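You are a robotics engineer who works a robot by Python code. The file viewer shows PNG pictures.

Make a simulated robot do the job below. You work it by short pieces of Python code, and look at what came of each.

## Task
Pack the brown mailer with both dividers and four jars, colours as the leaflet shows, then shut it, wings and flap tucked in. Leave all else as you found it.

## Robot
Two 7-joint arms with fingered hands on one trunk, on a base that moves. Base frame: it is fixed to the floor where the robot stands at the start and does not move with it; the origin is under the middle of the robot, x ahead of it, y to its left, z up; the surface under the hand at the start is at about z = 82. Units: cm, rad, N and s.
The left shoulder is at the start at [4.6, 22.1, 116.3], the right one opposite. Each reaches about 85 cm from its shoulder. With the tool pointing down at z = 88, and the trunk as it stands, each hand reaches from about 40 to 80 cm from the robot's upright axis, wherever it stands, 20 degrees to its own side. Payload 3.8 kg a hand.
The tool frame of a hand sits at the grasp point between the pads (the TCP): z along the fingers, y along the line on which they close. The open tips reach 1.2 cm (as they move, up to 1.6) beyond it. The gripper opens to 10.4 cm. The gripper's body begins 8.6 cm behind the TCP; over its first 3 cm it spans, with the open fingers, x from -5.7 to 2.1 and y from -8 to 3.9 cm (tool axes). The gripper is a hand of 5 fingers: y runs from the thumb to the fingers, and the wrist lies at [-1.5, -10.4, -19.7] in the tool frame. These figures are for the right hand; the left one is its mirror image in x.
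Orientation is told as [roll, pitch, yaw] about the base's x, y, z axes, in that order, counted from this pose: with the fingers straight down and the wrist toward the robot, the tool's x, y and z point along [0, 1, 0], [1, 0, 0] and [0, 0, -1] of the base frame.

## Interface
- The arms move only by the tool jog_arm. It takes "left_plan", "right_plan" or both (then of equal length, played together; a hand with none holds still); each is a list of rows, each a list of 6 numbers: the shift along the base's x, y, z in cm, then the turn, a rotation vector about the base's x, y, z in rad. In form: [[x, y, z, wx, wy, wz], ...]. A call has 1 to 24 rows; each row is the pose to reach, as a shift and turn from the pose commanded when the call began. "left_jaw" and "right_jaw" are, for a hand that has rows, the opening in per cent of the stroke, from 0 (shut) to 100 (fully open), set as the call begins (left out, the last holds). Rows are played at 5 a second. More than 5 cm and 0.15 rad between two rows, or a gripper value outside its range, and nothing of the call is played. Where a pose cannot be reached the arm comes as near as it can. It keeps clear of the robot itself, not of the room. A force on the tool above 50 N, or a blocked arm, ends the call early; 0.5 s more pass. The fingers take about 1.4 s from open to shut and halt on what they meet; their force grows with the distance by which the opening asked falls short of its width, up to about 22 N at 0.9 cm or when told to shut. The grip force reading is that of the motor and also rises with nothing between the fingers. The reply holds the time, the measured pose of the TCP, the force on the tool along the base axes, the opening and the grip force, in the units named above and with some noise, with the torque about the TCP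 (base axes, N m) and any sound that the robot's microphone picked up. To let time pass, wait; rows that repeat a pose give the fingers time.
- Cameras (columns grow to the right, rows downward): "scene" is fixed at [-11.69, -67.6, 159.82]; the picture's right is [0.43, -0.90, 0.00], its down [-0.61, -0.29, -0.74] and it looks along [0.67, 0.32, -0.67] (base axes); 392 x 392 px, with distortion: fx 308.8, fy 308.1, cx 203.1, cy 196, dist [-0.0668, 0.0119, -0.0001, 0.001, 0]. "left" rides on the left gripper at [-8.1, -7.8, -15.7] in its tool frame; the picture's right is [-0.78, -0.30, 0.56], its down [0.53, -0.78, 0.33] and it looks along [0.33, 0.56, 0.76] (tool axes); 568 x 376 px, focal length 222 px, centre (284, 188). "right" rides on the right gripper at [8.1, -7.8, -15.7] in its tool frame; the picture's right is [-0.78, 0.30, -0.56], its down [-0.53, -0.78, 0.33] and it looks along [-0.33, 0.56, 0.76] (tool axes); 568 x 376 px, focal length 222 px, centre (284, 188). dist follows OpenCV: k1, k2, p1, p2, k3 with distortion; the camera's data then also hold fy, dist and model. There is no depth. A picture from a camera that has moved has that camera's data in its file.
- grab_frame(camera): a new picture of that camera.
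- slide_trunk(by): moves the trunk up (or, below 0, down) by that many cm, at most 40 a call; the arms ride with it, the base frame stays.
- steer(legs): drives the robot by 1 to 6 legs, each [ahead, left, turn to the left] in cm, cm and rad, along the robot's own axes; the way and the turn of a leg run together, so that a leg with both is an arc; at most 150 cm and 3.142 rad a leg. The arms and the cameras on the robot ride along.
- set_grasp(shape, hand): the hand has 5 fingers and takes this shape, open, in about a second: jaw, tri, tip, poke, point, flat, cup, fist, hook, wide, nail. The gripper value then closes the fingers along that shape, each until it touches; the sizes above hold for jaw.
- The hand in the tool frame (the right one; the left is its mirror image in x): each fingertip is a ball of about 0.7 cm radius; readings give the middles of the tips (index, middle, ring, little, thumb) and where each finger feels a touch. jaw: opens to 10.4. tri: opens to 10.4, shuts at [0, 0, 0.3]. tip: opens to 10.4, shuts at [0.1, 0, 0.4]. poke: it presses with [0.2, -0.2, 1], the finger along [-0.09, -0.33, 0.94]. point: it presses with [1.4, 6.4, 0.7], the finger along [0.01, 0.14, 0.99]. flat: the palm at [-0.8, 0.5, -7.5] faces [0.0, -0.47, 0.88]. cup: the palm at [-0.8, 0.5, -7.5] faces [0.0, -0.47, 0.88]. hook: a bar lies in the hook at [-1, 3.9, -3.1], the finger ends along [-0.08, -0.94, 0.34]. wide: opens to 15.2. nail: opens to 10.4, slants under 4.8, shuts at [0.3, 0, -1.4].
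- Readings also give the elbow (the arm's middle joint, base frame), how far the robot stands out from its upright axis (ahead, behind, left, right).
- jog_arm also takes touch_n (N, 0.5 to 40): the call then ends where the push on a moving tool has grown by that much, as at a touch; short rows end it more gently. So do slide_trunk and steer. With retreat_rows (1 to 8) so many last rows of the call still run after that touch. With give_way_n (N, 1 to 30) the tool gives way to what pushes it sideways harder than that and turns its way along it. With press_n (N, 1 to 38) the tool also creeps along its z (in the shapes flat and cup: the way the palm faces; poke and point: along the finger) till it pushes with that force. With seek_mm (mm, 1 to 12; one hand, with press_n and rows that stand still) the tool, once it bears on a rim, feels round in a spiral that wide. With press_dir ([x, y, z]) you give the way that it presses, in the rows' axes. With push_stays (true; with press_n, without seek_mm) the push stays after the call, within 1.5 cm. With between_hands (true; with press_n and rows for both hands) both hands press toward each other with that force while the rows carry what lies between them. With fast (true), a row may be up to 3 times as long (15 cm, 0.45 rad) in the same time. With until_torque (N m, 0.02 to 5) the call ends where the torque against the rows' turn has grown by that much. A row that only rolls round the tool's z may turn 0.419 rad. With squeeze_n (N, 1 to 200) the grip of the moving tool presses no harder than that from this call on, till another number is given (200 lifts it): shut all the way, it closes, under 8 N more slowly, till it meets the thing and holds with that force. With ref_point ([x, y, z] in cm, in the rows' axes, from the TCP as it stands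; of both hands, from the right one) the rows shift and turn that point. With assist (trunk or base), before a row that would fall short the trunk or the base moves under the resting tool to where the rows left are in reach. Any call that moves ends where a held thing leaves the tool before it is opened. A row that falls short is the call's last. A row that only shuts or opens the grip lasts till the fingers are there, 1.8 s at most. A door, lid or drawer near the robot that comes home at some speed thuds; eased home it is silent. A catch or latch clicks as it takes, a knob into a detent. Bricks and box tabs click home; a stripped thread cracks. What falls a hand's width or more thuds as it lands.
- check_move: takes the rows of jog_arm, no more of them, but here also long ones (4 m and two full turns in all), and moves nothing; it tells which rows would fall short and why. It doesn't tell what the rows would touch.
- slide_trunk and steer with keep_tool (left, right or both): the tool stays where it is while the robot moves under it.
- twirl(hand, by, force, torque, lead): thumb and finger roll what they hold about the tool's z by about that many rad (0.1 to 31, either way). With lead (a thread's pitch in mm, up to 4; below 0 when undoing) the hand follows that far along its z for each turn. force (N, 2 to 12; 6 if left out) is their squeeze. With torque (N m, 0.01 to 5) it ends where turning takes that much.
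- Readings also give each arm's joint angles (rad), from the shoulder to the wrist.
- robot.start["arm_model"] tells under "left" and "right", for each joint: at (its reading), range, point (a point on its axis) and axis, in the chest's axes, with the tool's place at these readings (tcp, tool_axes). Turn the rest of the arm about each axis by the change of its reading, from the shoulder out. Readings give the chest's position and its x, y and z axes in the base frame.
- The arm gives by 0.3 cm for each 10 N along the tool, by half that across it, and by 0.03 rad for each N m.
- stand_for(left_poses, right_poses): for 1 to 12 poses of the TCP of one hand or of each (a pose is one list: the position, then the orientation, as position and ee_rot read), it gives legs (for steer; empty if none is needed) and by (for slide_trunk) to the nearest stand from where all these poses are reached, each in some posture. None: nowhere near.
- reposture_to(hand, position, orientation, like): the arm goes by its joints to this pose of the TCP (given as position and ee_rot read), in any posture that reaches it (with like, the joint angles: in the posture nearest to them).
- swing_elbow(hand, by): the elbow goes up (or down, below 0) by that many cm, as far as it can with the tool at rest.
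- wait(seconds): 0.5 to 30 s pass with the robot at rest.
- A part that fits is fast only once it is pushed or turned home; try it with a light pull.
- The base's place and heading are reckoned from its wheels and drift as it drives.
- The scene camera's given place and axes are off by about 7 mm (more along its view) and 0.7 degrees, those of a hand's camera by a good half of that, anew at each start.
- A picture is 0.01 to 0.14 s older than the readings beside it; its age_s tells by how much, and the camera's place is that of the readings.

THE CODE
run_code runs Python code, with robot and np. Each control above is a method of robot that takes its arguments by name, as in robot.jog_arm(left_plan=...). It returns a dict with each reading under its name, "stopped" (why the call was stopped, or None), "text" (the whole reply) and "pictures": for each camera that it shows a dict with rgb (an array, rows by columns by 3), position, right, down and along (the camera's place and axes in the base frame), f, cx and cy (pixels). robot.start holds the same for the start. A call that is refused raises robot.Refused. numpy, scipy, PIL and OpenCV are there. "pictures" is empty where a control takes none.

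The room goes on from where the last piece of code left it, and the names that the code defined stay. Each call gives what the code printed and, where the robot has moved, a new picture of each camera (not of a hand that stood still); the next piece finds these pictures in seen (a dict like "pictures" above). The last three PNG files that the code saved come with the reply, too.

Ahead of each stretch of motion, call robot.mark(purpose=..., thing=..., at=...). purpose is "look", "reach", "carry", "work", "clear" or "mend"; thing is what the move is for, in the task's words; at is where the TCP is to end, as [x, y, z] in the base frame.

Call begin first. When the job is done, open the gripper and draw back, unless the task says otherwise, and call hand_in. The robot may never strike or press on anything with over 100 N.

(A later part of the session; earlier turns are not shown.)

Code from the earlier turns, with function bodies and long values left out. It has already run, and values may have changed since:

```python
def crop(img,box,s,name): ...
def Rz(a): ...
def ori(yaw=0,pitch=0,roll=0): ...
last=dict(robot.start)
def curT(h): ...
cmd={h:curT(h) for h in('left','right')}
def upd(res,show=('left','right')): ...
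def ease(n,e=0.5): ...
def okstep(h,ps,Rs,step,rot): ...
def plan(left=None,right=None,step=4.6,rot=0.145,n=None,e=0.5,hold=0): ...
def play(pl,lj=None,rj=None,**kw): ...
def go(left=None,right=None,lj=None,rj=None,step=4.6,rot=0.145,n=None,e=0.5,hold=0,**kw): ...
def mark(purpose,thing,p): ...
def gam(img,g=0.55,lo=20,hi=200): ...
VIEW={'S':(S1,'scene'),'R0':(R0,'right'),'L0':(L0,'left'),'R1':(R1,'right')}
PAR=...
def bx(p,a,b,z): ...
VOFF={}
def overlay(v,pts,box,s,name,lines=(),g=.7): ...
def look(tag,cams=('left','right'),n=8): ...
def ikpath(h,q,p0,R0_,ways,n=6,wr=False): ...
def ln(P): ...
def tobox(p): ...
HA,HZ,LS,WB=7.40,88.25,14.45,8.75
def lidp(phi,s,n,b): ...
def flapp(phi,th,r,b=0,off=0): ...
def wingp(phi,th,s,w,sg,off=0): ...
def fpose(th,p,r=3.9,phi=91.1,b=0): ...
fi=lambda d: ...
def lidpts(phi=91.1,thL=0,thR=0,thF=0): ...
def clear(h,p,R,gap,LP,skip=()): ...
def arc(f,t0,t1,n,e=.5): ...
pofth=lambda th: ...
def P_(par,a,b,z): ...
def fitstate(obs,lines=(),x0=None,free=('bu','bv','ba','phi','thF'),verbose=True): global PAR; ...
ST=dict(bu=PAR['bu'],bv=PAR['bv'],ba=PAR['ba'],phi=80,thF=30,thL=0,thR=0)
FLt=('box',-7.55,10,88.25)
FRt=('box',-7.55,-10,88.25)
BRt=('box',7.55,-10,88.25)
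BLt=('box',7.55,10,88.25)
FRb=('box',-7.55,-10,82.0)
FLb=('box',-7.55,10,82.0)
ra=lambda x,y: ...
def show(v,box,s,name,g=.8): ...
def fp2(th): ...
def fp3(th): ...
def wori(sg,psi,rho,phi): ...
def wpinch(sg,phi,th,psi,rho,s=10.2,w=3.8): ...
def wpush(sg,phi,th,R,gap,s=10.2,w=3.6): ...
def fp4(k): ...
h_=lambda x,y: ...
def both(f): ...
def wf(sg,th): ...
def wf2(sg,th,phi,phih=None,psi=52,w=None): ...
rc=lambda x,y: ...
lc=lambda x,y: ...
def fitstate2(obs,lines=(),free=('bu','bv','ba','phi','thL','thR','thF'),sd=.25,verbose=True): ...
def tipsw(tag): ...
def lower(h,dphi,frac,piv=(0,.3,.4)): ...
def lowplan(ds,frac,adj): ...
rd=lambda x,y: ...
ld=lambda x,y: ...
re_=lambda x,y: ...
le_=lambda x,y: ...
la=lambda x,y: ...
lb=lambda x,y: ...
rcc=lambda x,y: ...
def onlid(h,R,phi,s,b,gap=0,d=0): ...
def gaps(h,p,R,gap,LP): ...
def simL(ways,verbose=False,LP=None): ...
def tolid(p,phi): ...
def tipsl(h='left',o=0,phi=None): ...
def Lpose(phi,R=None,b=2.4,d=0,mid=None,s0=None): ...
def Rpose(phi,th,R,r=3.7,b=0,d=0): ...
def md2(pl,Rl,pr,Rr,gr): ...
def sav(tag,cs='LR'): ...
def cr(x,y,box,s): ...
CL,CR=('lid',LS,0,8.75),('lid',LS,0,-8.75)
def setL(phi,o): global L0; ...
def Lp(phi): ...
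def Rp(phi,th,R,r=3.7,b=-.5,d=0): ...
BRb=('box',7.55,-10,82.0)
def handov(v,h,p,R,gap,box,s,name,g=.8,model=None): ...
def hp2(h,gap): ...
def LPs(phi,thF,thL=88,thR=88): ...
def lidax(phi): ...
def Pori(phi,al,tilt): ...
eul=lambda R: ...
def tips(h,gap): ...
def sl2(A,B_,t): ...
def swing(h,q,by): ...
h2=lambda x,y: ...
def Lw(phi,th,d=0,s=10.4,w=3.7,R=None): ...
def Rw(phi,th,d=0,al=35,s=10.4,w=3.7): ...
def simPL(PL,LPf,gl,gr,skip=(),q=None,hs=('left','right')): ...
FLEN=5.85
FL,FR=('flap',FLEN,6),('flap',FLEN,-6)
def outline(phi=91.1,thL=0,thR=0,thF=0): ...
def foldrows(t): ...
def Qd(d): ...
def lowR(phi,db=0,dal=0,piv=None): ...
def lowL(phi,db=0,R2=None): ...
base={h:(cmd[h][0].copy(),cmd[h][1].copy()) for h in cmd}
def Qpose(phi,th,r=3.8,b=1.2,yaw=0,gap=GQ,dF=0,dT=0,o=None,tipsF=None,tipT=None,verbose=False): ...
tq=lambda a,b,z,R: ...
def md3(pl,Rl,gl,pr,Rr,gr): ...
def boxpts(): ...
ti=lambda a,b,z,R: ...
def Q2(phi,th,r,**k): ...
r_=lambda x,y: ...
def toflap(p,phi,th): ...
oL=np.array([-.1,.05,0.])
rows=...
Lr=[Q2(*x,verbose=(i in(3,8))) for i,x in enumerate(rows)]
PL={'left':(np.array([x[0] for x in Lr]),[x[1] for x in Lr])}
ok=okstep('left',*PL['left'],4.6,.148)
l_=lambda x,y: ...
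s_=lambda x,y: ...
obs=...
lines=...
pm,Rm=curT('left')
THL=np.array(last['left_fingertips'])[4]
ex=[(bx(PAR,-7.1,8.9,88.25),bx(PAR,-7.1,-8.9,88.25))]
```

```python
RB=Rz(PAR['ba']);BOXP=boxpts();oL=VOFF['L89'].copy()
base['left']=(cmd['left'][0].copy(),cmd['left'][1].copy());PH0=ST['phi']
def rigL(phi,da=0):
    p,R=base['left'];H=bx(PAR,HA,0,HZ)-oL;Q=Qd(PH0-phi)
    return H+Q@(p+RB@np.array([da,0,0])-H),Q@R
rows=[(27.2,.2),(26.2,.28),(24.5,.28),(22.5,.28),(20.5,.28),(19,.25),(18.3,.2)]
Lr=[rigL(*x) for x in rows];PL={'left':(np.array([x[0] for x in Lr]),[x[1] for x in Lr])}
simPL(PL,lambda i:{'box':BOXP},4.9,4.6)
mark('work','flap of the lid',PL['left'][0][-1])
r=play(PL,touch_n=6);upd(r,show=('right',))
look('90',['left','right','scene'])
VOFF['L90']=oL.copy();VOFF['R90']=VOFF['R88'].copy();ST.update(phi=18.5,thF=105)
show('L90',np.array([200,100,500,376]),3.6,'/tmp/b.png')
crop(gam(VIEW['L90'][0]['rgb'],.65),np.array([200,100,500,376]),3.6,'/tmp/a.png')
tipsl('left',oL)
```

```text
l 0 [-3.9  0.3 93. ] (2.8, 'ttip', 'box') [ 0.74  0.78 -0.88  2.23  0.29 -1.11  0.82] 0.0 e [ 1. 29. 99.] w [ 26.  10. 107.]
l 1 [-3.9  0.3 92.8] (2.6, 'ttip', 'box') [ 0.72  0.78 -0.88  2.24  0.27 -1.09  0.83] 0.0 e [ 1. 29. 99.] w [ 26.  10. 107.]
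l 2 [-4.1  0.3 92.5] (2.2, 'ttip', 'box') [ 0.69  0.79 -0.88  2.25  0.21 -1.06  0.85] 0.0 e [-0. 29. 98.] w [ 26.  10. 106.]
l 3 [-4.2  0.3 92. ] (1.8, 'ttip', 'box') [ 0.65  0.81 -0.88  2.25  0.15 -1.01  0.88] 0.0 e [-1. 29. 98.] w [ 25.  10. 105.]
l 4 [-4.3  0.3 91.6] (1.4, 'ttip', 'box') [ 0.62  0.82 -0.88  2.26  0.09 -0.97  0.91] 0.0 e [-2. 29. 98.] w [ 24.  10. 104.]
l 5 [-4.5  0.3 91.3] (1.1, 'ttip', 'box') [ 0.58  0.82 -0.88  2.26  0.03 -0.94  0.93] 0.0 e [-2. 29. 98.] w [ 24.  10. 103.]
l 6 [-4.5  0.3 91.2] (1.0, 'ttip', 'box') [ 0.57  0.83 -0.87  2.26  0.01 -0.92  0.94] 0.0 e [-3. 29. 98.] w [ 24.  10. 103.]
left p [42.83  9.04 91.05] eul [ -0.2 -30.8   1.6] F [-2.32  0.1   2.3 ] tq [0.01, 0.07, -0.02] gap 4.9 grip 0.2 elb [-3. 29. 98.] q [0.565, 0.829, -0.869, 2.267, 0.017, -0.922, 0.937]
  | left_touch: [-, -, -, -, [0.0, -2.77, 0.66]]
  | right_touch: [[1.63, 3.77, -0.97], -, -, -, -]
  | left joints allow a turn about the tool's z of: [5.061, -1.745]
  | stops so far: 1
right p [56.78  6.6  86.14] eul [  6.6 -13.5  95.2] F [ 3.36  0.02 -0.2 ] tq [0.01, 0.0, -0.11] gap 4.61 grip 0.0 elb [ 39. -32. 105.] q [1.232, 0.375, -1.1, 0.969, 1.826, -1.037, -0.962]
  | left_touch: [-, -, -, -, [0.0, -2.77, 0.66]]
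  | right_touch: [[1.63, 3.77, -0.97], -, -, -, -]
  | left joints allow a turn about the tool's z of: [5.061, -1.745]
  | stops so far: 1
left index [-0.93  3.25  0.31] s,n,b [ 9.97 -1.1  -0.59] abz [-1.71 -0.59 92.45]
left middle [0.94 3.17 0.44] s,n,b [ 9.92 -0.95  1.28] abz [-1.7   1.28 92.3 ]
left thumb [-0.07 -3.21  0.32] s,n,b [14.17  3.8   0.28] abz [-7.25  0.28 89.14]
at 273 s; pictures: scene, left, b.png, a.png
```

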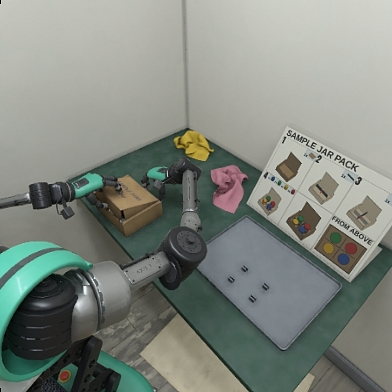

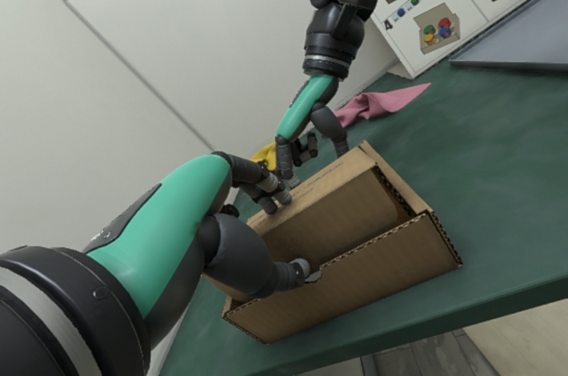

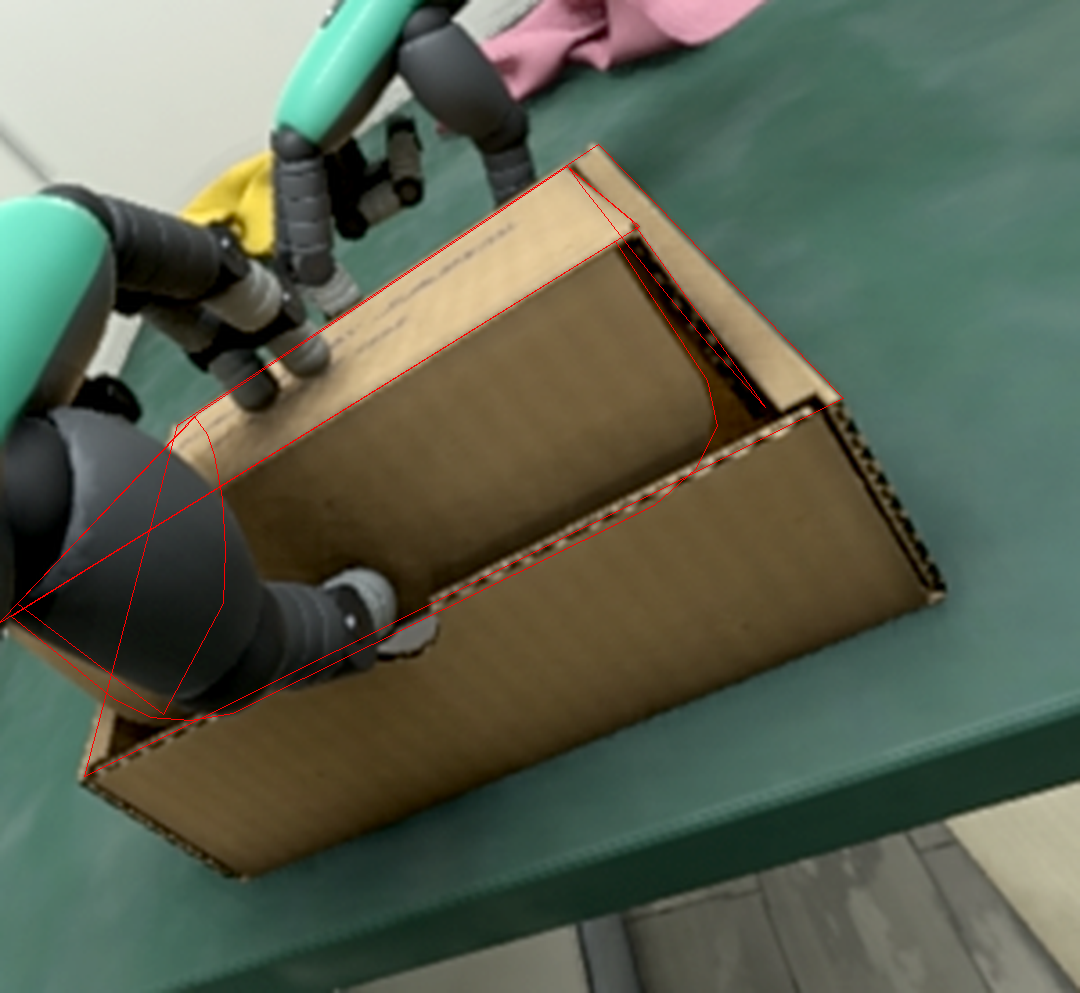

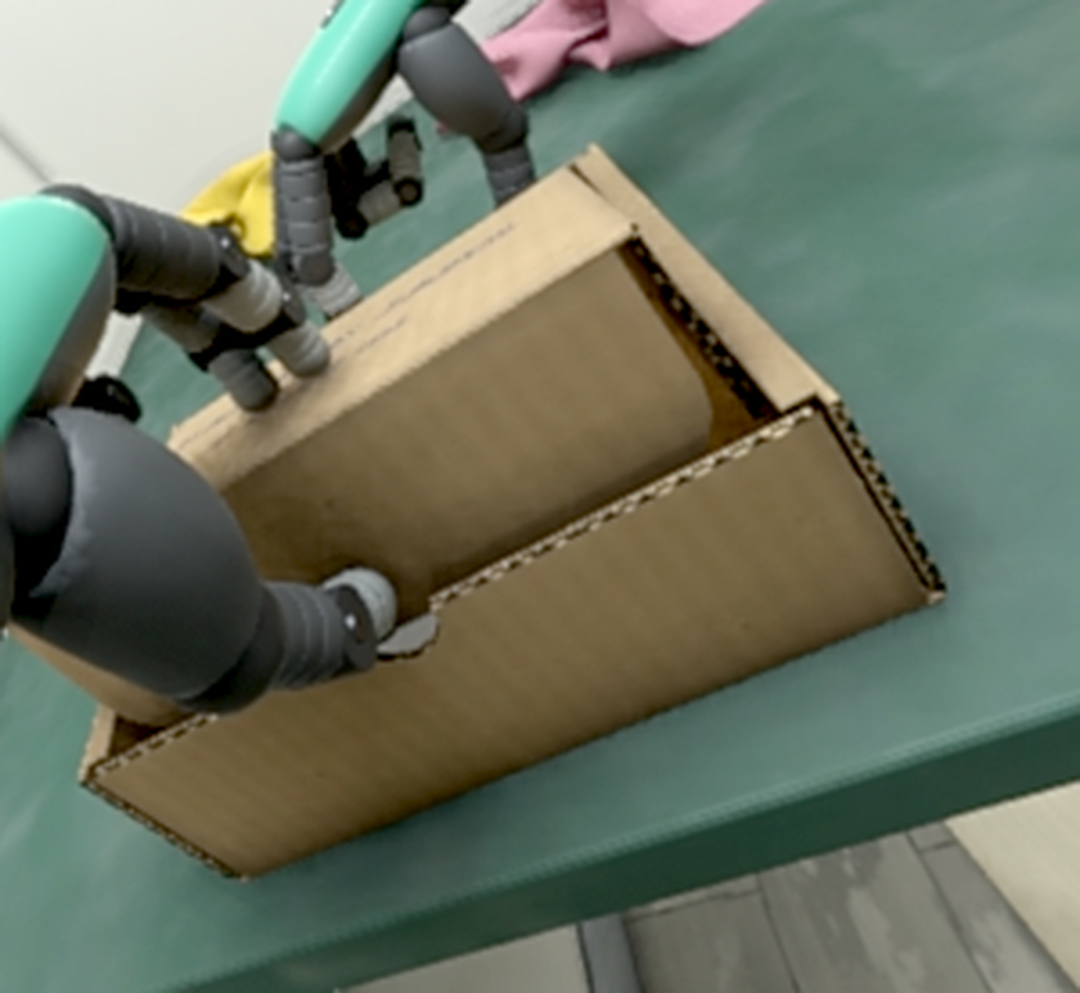

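```python
IL,ML,THL=np.array(last['left_fingertips'])[[0,1,4]];FM=np.array([0,(IL[1]+ML[1])/2,(IL[2]+ML[2])/2])
pc,Rc=cmd['left'];s0=tolid(pc+oL+Rc@FM,18.3);print(s0)
def shutL(phi,pit):
    R=RB@ori(0,pit,0);s=s0[0]-.72*np.radians((31+18.3)-(pit+phi))
    return lidp(phi,s,-.97,.3)-R@FM-oL,R
rows=[(17.3,28),(16,22.5),(14,16.5),(11.5,12),(8.5,9.5),(5.5,8.5),(3,8),(1,8),(-1,8),(-2.5,8),(-3.5,8)]
Lr=[shutL(*x) for x in rows];PL={'left':(np.array([x[0] for x in Lr]),[x[1] for x in Lr])}
for x,(p,R) in zip(rows,Lr): print(x,'thumb',tobox(p+oL+R@THL).round(2),'fing',tobox(p+oL+R@FM).round(2),clear('left',p+oL,R,4.9,{'box':BOXP}),md3(p,R,4.9,*cmd['right'],4.6)[0])
ok=okstep('left',*PL['left'],4.6,.148);print(ok,ikpath('left',np.array(last['left_joint angles']),pc,Rc,Lr,n=1))
if ok:
    mark('work','lid of the mailer',PL['left'][0][-1])
    r=play(PL,touch_n=12);upd(r,show=('right',))
    look('91',['left','right','scene'])
    VOFF['L91']=oL.copy();VOFF['R91']=VOFF['R88'].copy();ST.update(phi=0,thF=90)
    crop(gam(VIEW['L91'][0]['rgb'],.7),np.array([200,60,500,376]),3.2,'/tmp/a.png')
    show('R91',np.array([0,0,400,376]),2.6,'/tmp/b.png',g=.9)
    crop(gam(VIEW['S91'][0]['rgb'],.8),np.array([70,140,190,250]),8,'/tmp/c.png')
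    tipsl('left',oL)
```

```text
[ 9.88 -1.23  0.32]
(17.3, 28) thumb [-7.39  0.23 89.13] fing [-1.7  0.3 92.1] (1.0, 'ttip', 'box') 8.1
(16, 22.5) thumb [-7.65  0.23 89.46] fing [-1.7   0.3  91.87] (1.2, 'ttip', 'box') 8.0
(14, 16.5) thumb [-7.9   0.23 89.75] fing [-1.73  0.3  91.52] (1.4, 'ttip', 'box') 7.8
(11.5, 12) thumb [-8.06  0.23 89.83] fing [-1.77  0.3  91.11] (1.5, 'ttip', 'box') 7.5
(8.5, 9.5) thumb [-8.18  0.23 89.61] fing [-1.84  0.3  90.61] (1.4, 'ttip', 'box') 7.4
(5.5, 8.5) thumb [-8.26  0.23 89.23] fing [-1.9   0.3  90.12] (1.2, 'ttip', 'box') 7.3
(3, 8) thumb [-8.3   0.23 88.87] fing [-1.94  0.3  89.71] (1.1, 'ttip', 'box') 7.3
(1, 8) thumb [-8.32  0.23 88.54] fing [-1.96  0.3  89.38] (1.0, 'ttip', 'box') 7.3
(-1, 8) thumb [-8.33  0.23 88.22] fing [-1.97  0.3  89.06] (0.8, 'ttip', 'box') 7.3
(-2.5, 8) thumb [-8.33  0.23 87.97] fing [-1.97  0.3  88.81] (0.6, 'ttip', 'box') 7.3
(-3.5, 8) thumb [-8.33  0.23 87.81] fing [-1.96  0.3  88.65] (0.5, 'ttip', 'box') 7.3
True (array([ 0.79,  0.71, -0.91,  2.12,  0.48, -1.26,  0.73]), {'err': np.float64(0.0), 'tr': np.float64(1.7), 'ev': 29, 'ez': 98, 'j6': np.float64(0.97), 'mg': np.float64(0.25)})
left p [42.29  8.88 88.99] eul [-0.  -8.5  1.6] F [-3.01 -0.85 10.6 ] tq [-0.11, -0.28, 0.01] gap 4.71 grip 0.1 elb [ 3. 29. 99.] q [0.808, 0.717, -0.918, 2.128, 0.487, -1.262, 0.735]
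  | left_touch: [[-1.22, 3.19, 1.08], [1.11, 2.97, 1.1], -, -, -]
  | right_touch: [[1.62, 3.78, -1.11], -, -, -, -]
  | left joints allow a turn about the tool's z of: [3.665, -1.047]
  | stops so far: 1
right p [56.5   6.68 86.21] eul [  6.6 -13.5  95.3] F [1.46 0.4  0.3 ] tq [0.02, 0.03, -0.02] gap 4.53 grip 0.0 elb [ 40. -32. 104.] q [1.232, 0.374, -1.1, 0.969, 1.826, -1.037, -0.963]
  | left_touch: [[-1.22, 3.19, 1.08], [1.11, 2.97, 1.1], -, -, -]
  | right_touch: [[1.62, 3.78, -1.11], -, -, -, -]
  | left joints allow a turn about the tool's z of: [3.665, -1.047]
  | stops so far: 1
left index [-0.91  3.    0.44] s,n,b [ 9.57 -0.75 -0.71] abz [-2.17 -0.71 89.  ]
left middle [0.92 3.11 0.3 ] s,n,b [ 9.48 -0.91  1.12] abz [-2.08  1.12 89.16]
left thumb [-0.07 -3.21  0.32] s,n,b [15.73  0.04  0.14] abz [-8.33  0.14 88.21]
at 275 s; pictures: scene, left, a.png, b.png, c.png
```

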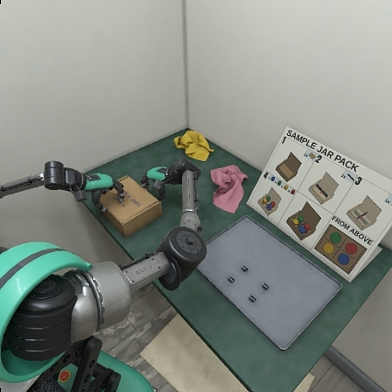

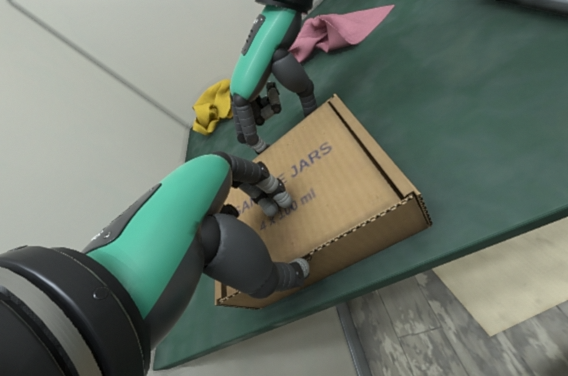

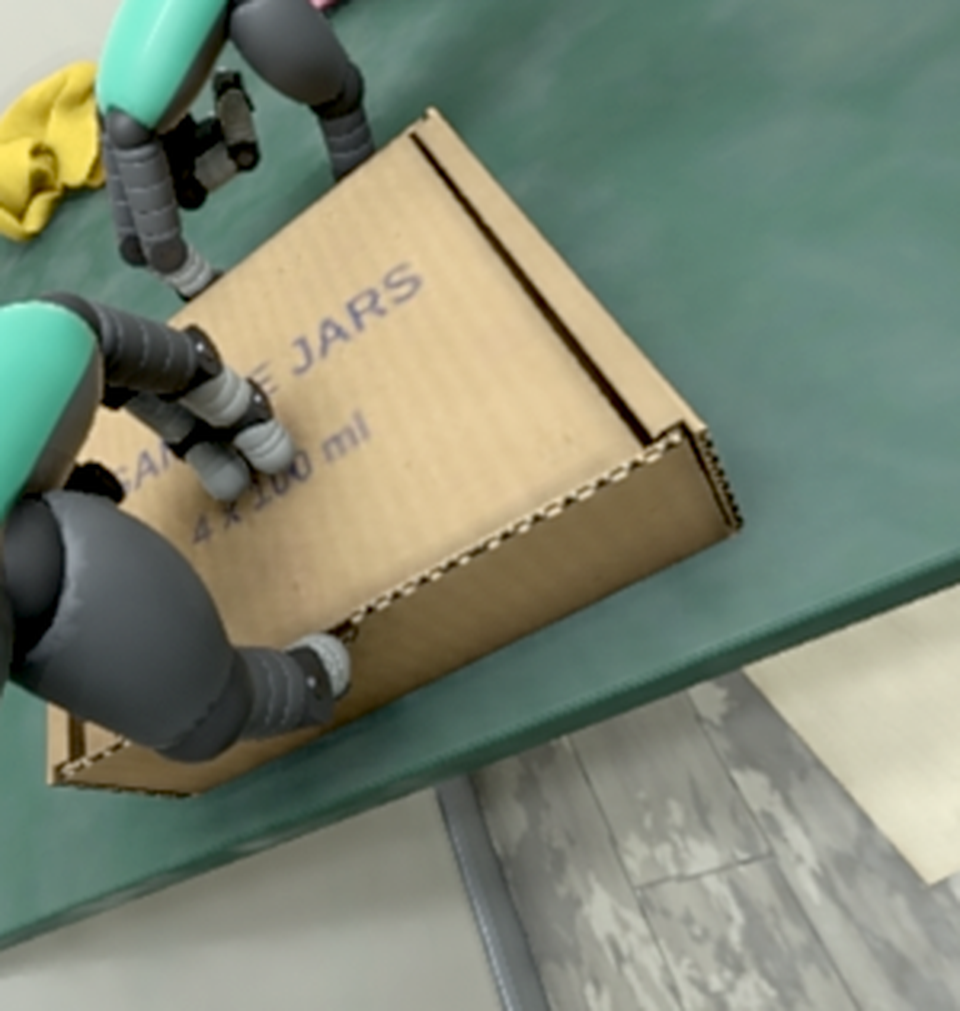

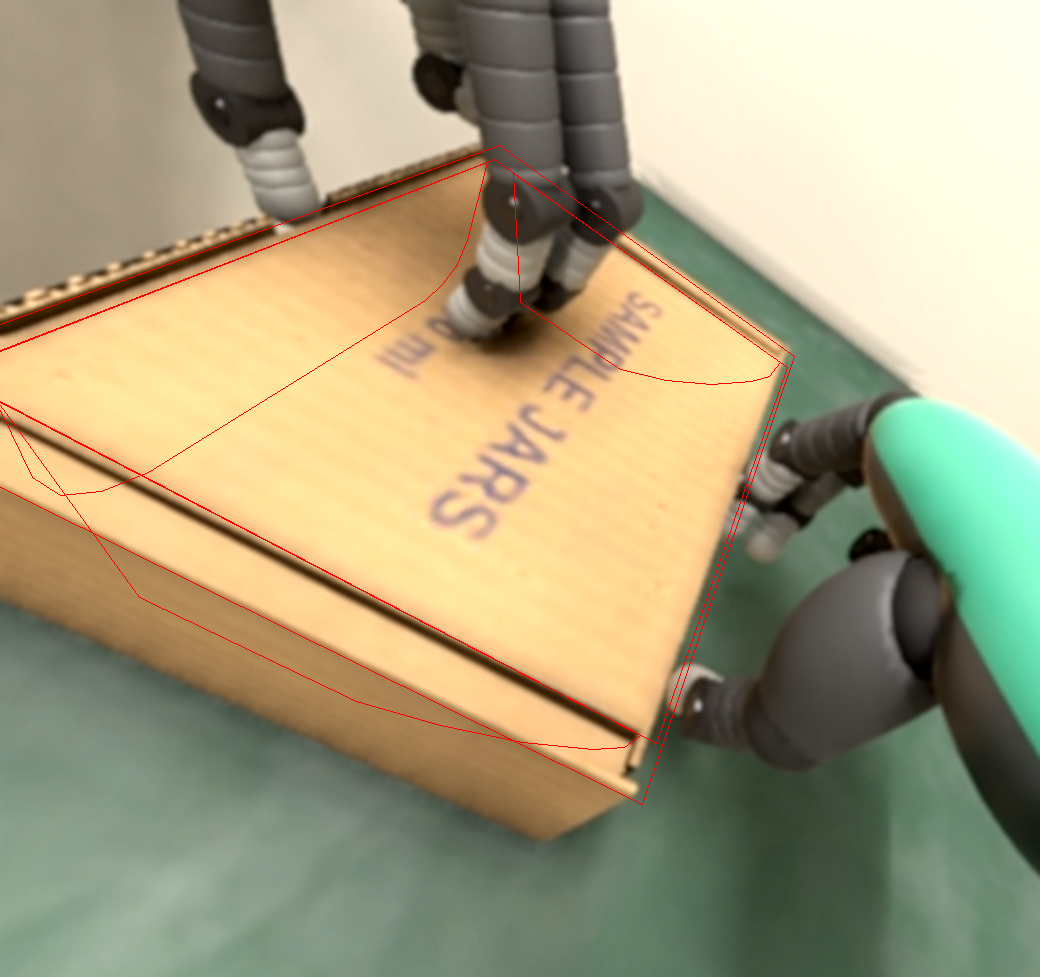

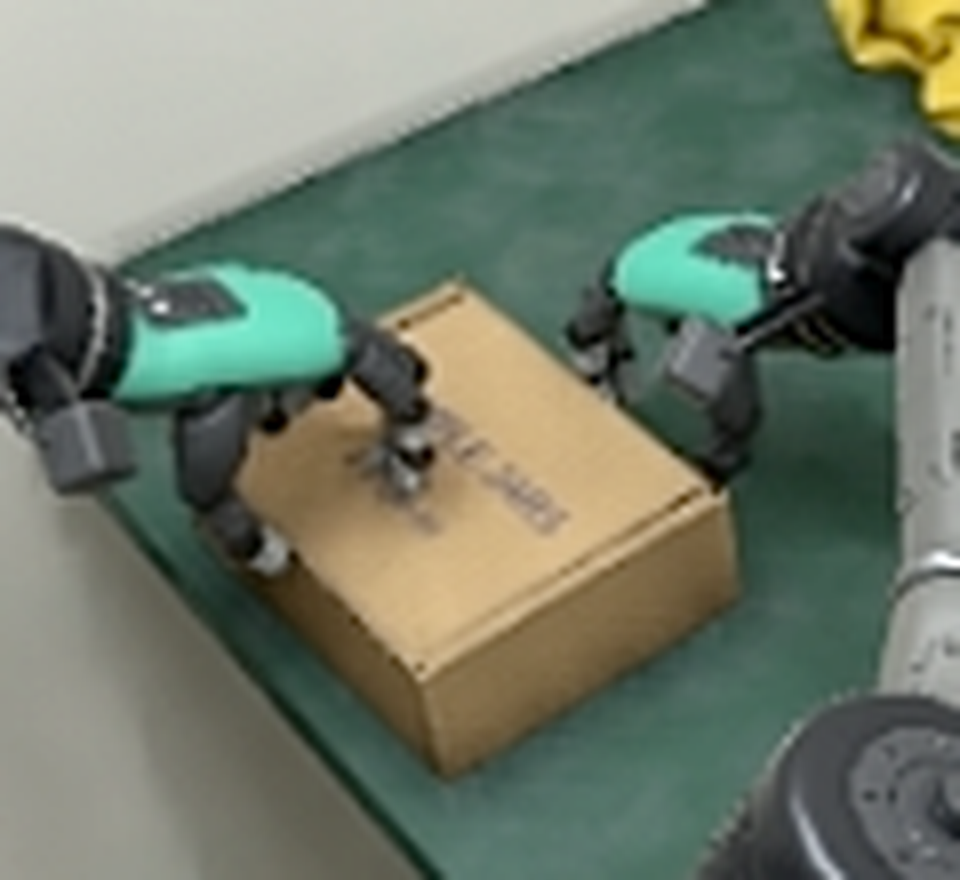

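```python
pR,RR=cmd['right'];pL,RL=cmd['left']
REND=ori(72,24,6);pRE=np.array([55,-13,100.])
waysR=[(pR+[.7,-.6,4.5],RR),(pR+[.3,-7,10],sl2(RR,REND,.4)),(pRE,REND)]
PLr=plan(right=waysR,n=12,e=.25);n=len(PLr['right'][0])
D=np.array([50.55-47.3,5.0-8.87,0])
tt=np.r_[0,0,0,ease(n-3,.8)]
PL={'right':PLr['right'],'left':(np.array([pL+D*t+[0,0,.12*min(1,(i+1)/3)] for i,t in enumerate(tt)]),[Rz(-1.5*t)@RL for t in tt])}
simPL(PL,lambda i:{'box':BOXP+D*tt[i],'lid':lidpts(0,90,90,90)['lid']+D*tt[i]},4.9,4.6,hs=('right',))
print([md3(a,A,4.9,b,B_,4.6)[0] for a,A,b,B_ in zip(*PL['left'],*PL['right'])])
ok=all(okstep(h,*PL[h],4.6,.148) for h in PL);print(ok,ikpath('left',np.array(last['left_joint angles']),pL,RL,list(zip(*PL['left'])),n=1))
if ok:
    mark('carry','mailer, back to its place',PL['left'][0][-1])
    r=play(PL)
    look('92',['left','right','scene']);sav('92','LR')
    crop(gam(VIEW['S92'][0]['rgb'],.8),np.array([70,140,200,250]),8,'/tmp/c.png')
```

```text
r 0 [ 9.6 -2.7 88.2] (0.3, 'tip', 'lid') [ 1.26  0.37 -1.09  0.96  1.84 -1.07 -0.95] 0.0 e [ 40. -32. 106.] w [ 62.  -8. 105.]
r 1 [ 9.9 -3.1 90.1] (1.9, 'tip', 'lid') [ 1.29  0.39 -1.08  0.98  1.84 -1.09 -0.92] 0.0 e [ 40. -32. 106.] w [ 63.  -8. 106.]
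r 2 [ 9.9 -3.7 91.9] (2.8, 'ttip', 'lid') [ 1.29  0.44 -1.08  1.06  1.84 -1.08 -0.86] 0.0 e [ 40. -34. 107.] w [ 62.  -9. 108.]
r 3 [ 9.8 -5.3 93.6] (3.8, 'ttip', 'lid') [ 1.28  0.53 -1.06  1.19  1.83 -1.04 -0.78] 0.0 e [ 40. -36. 107.] w [ 61. -11. 109.]
r 4 [ 9.6 -7.5 95.2] (5.1, 'ttip', 'box') [ 1.26  0.64 -1.04  1.32  1.82 -1.01 -0.7 ] 0.0 e [ 40. -39. 107.] w [ 60. -14. 111.]
r 5 [ 9.3 -9.7 96.4] (6.3, 'ttip', 'box') [ 1.24  0.74 -1.02  1.44  1.82 -0.97 -0.64] 0.0 e [ 39. -42. 107.] w [ 59. -17. 112.]
r 6 [  9.  -11.8  97.4] (7.6, 'ttip', 'box') [ 1.21  0.83 -1.    1.54  1.82 -0.93 -0.59] 0.0 e [ 38. -45. 108.] w [ 58. -19. 112.]
r 7 [  8.7 -14.   98.3] (9.0, 'ttip', 'box') [ 1.18  0.92 -0.98  1.63  1.83 -0.89 -0.55] 0.0 e [ 37. -47. 108.] w [ 57. -22. 113.]
r 8 [  8.3 -16.2  99. ] (10.4, 'ttip', 'box') [ 1.15  1.02 -0.95  1.72  1.85 -0.85 -0.52] 0.0 e [ 36. -50. 109.] w [ 56. -24. 113.]
r 9 [  7.8 -18.3  99.5] (11.5, 'tip', 'box') [ 1.11  1.11 -0.93  1.79  1.88 -0.8  -0.51] 0.0 e [ 35. -52. 109.] w [ 55. -26. 114.]
r 10 [  7.4 -20.3  99.8] (12.3, 'tip', 'box') [ 1.07  1.2  -0.91  1.85  1.91 -0.75 -0.51] 0.0 e [ 33. -54. 110.] w [ 54. -29. 114.]
r 11 [  7.  -22.2 100. ] (13.1, 'tip', 'box') [ 1.03  1.28 -0.9   1.9   1.96 -0.7  -0.52] 0.0 e [ 32. -56. 111.] w [ 53. -31. 114.]
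[7.6, 7.8, 7.8, 7.8, 8.2, 8.9, 9.7, 10.5, 11.4, 12.3, 13.4, 14.6]
True (array([ 0.87,  0.55, -0.98,  1.99,  0.45, -1.29,  0.72]), {'err': np.float64(0.0), 'tr': np.float64(0.5), 'ev': 29, 'ez': 98, 'j6': np.float64(1.26), 'mg': np.float64(0.4)})
right p [ 55.02 -13.09  99.65] eul [  5.3 -23.5  72.4] F [-0.17 -0.62  0.5 ] tq [-0.01, -0.01, -0.01] gap 4.53 grip 0.1 elb [ 32. -56. 111.] q [0.986, 1.274, -0.848, 1.909, 1.93, -0.714, -0.517]
left p [45.49  5.13 89.06] eul [ 0.5 -8.5  0.2] F [-1.02  1.63  9.6 ] tq [-0.02, -0.31, 0.04] gap 4.98 grip 0.0 elb [ 7. 26. 98.] q [0.869, 0.552, -0.974, 2.011, 0.435, -1.3, 0.724]
  | left_touch: [-, [0.99, 3.2, 1.22], -, -, [-0.23, -2.83, 0.6]]
  | left joints allow a turn about the tool's z of: [3.665, -1.047]
  | right joints allow a turn about the tool's z of: [2.967, -2.793]
  | stops so far: 1
at 279 s; pictures: scene, right, left, L92.png, R92.png, c.png
```

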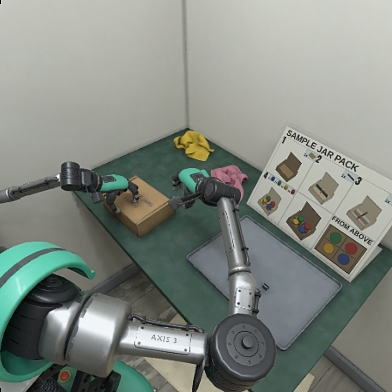

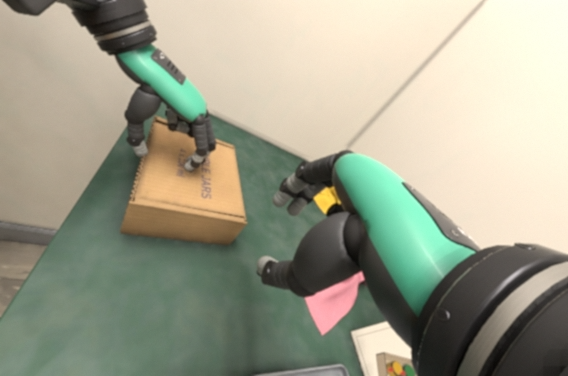

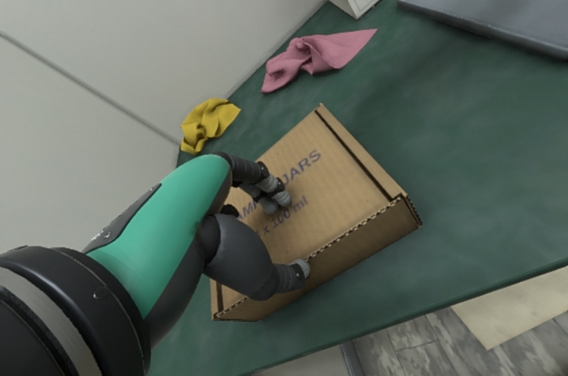

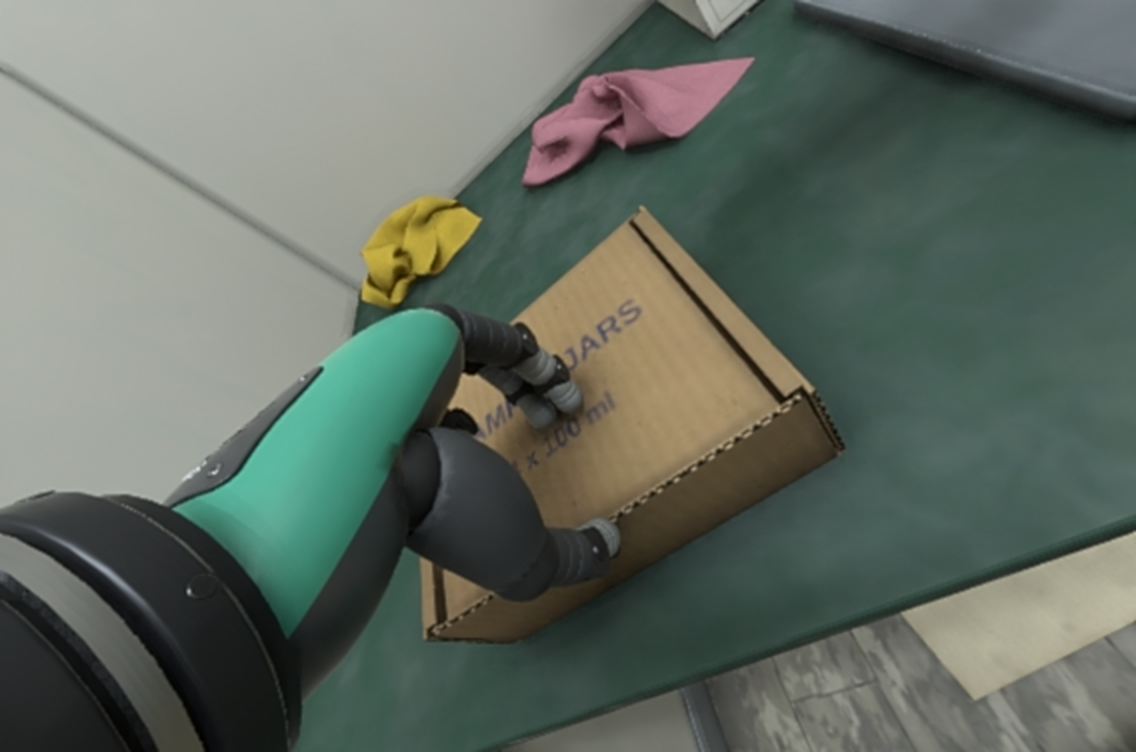

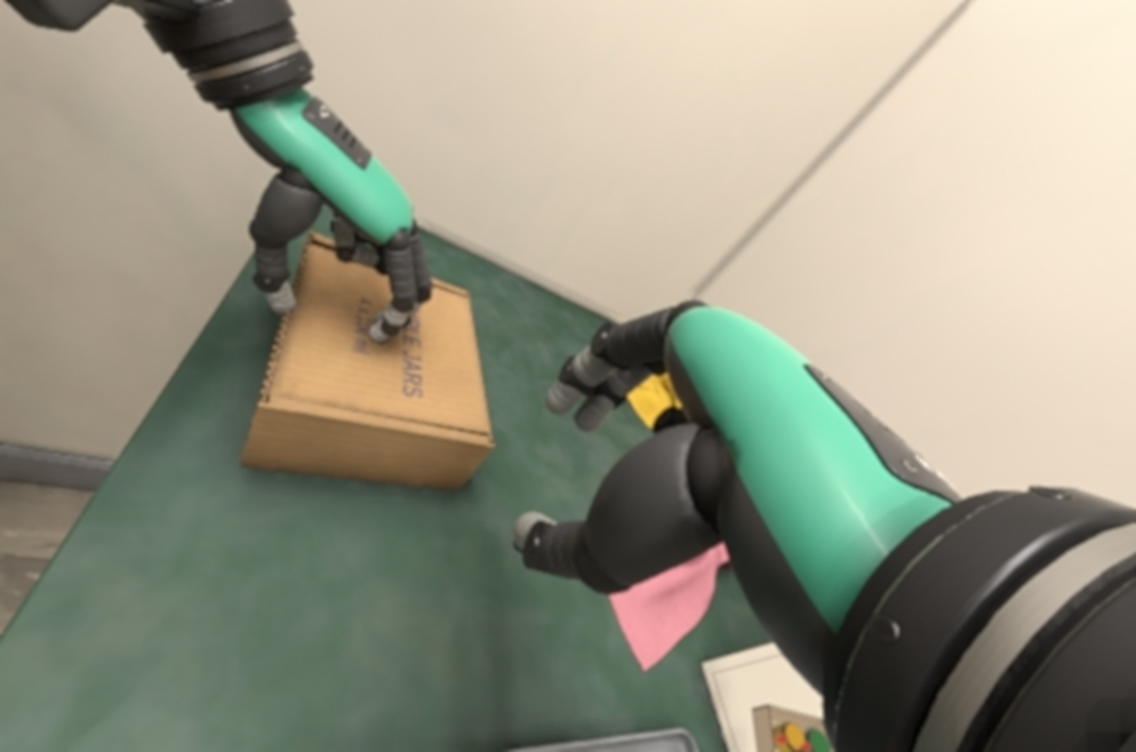

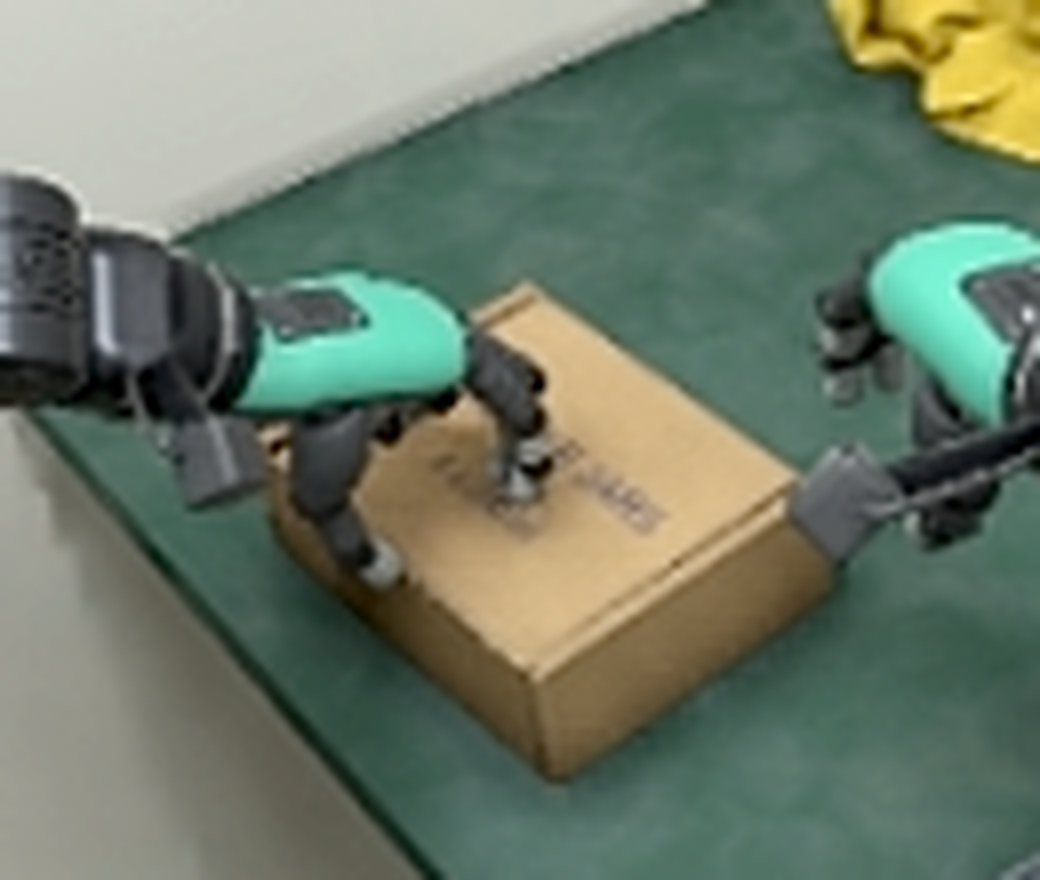

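```python
pL,RL=cmd['left']
mark('clear','lid of the mailer',pL+[-.7,0,2.4])
r=play({'left':(np.array([pL+[-.1,0,.3],pL+[-.3,0,.8],pL+[-.5,0,1.6],pL+[-.7,0,2.4]]),[RL]*4)})
look('93',['left','right','scene'])
crop(gam(VIEW['L93'][0]['rgb'],.7),np.array([190,80,460,350]),3.8,'/tmp/a.png')
crop(gam(VIEW['R93'][0]['rgb'],.9),np.array([100,90,280,260]),5.5,'/tmp/b.png')
crop(gam(VIEW['S93'][0]['rgb'],.8),np.array([70,140,200,250]),8,'/tmp/c.png');
```

```text
left p [44.84  5.03 90.97] eul [ 0.2 -7.8  0.4] F [ 0.31 -0.74  0.5 ] tq [0.01, -0.04, -0.05] gap 4.88 grip 0.0 elb [ 8. 26. 98.] q [0.892, 0.555, -0.948, 2.051, 0.476, -1.363, 0.723]
  | left joints allow a turn about the tool's z of: [3.665, -1.047]
  | stops so far: 1
at 281 s; pictures: scene, left, a.png, b.png, c.png
```

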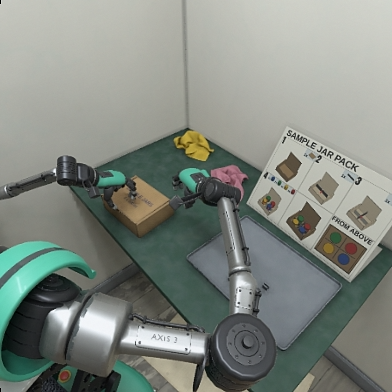

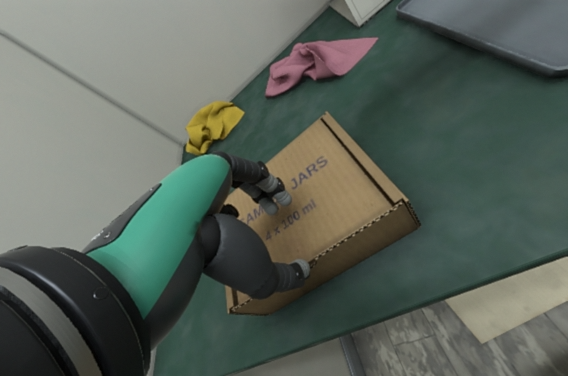

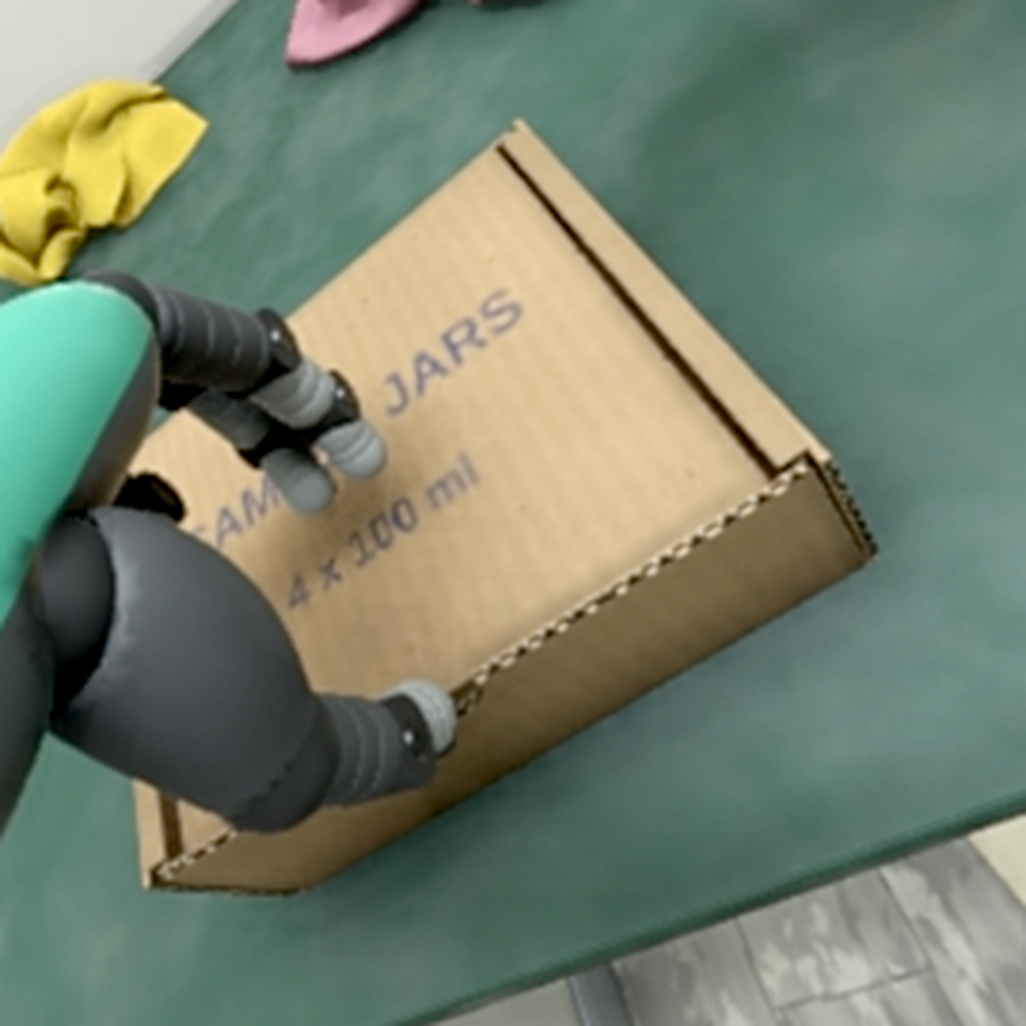

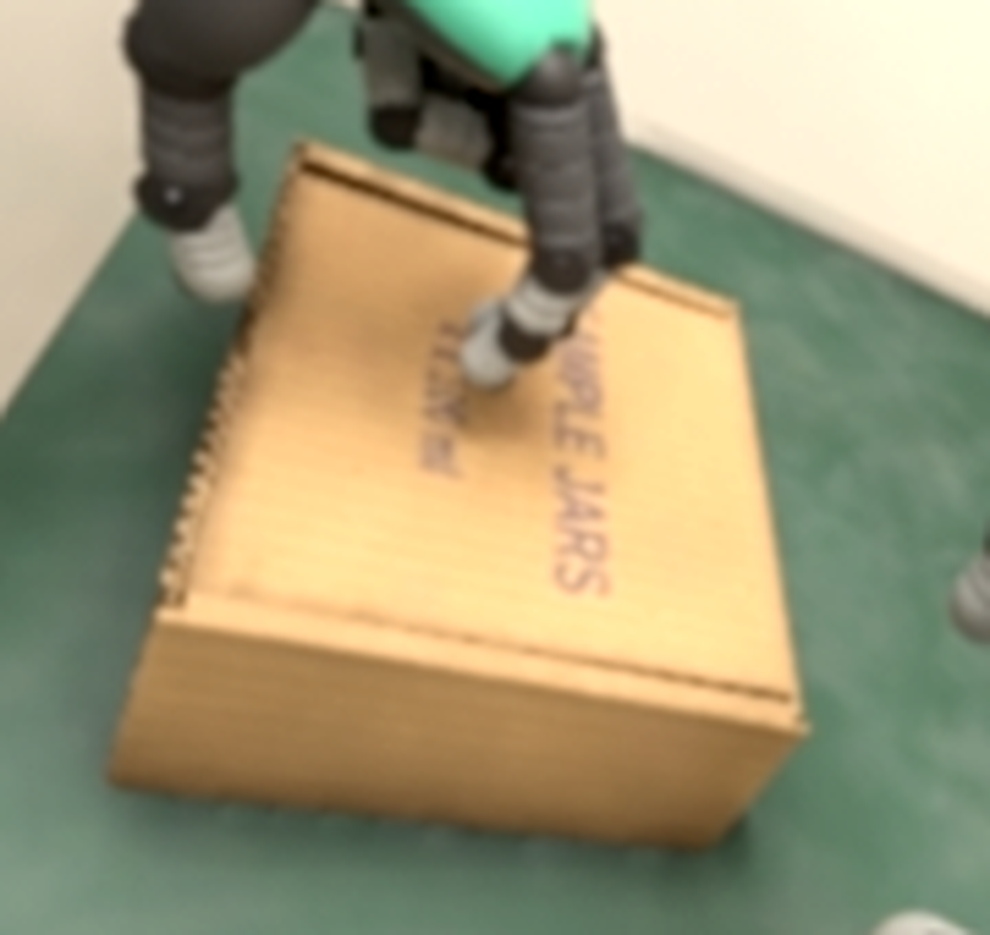

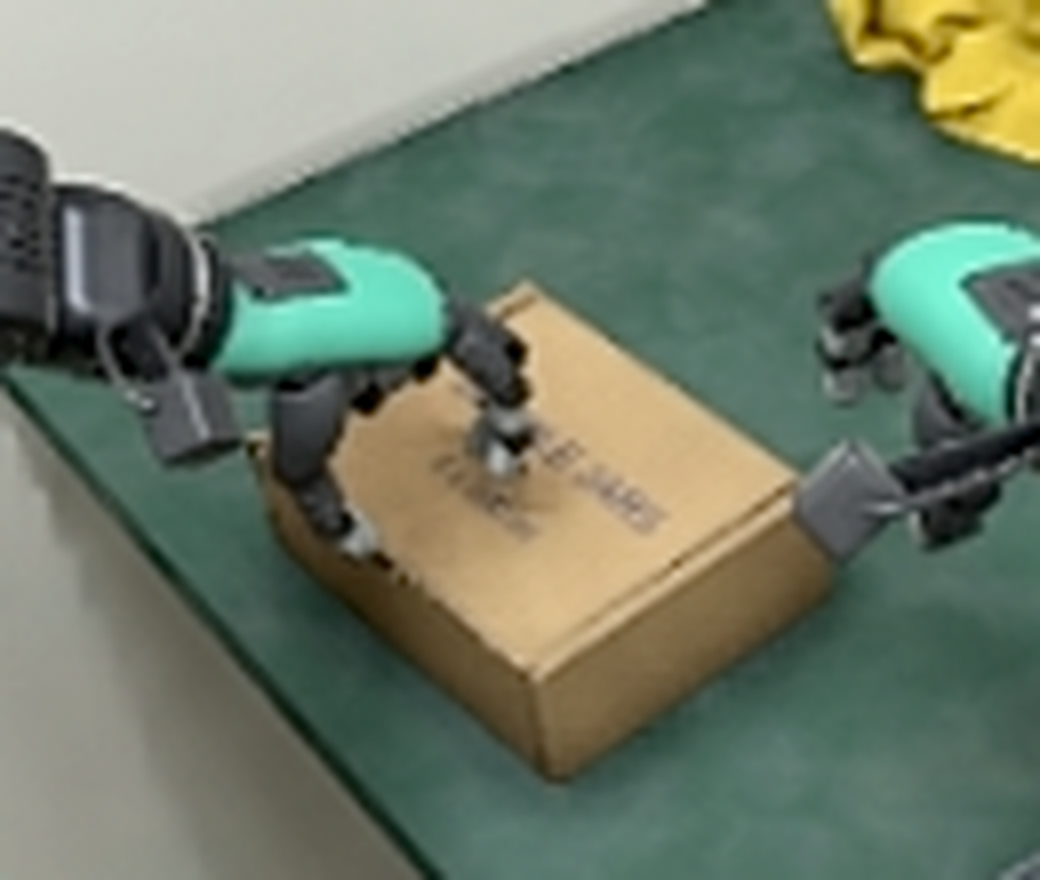

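```python
pL,RL=cmd['left'];pR,RR=cmd['right']
wl=[(np.array([44,5,104.5]),ori(0,18,0))];wr=[(pR+[-1,-3,4],RR)]
qi,info=ikpath('left',np.array(last['left_joint angles']),pL,RL,wl);print(qi,fi(info),ikpath('right',np.array(last['right_joint angles']),pR,RR,wr))
if info['ev']<=31 and info['err']<.1:
    mark('clear','mailer',wl[0][0])
    r=go(left=wl,right=wr,lj=100,rj=100,n=6)
    upd(robot.wait(seconds=4),show=())
look('94',['left','right','scene']);sav('94','LRS')
```

```text
[ 1.05  0.56 -0.8   2.22  0.57 -1.51  0.74] {'err': 0.0, 'tr': 0.8, 'ev': 27.0, 'ez': 99.0, 'j6': 1.38, 'mg': 0.29} (array([ 1.  ,  1.4 , -0.78,  1.97,  2.06, -0.76, -0.53]), {'err': np.float64(0.0), 'tr': np.float64(0.5), 'ev': -56, 'ez': 111, 'j6': np.float64(0.72), 'mg': np.float64(0.55)})
left p [ 44.1    5.01 104.29] eul [  0.1 -17.6   0.2] F [ 0.38 -0.38 -0.2 ] tq [-0.01, -0.02, 0.0] gap 9.83 grip 0.1 elb [ 10.  27. 102.] q [1.054, 0.553, -0.81, 2.215, 0.567, -1.515, 0.747]
right p [ 53.98 -15.81 103.83] eul [  5.4 -23.5  72.5] F [ 0.46 -0.57  0.  ] tq [0.0, -0.02, 0.02] gap 9.74 grip 0.0 elb [ 30. -58. 113.] q [1.044, 1.395, -0.82, 1.963, 2.053, -0.764, -0.527]
  | left joints allow a turn about the tool's z of: [3.84, -0.698]
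  | right joints allow a turn about the tool's z of: [2.967, -2.793]
  | stops so far: 1
  | left_mean force: [-0.02, -0.14, -0.05]
  | right_mean force: [0.12, 0.02, -0.02]
  | stops so far: 1
at 296 s; pictures: scene, right, left, L94.png, R94.png, S94.png
```

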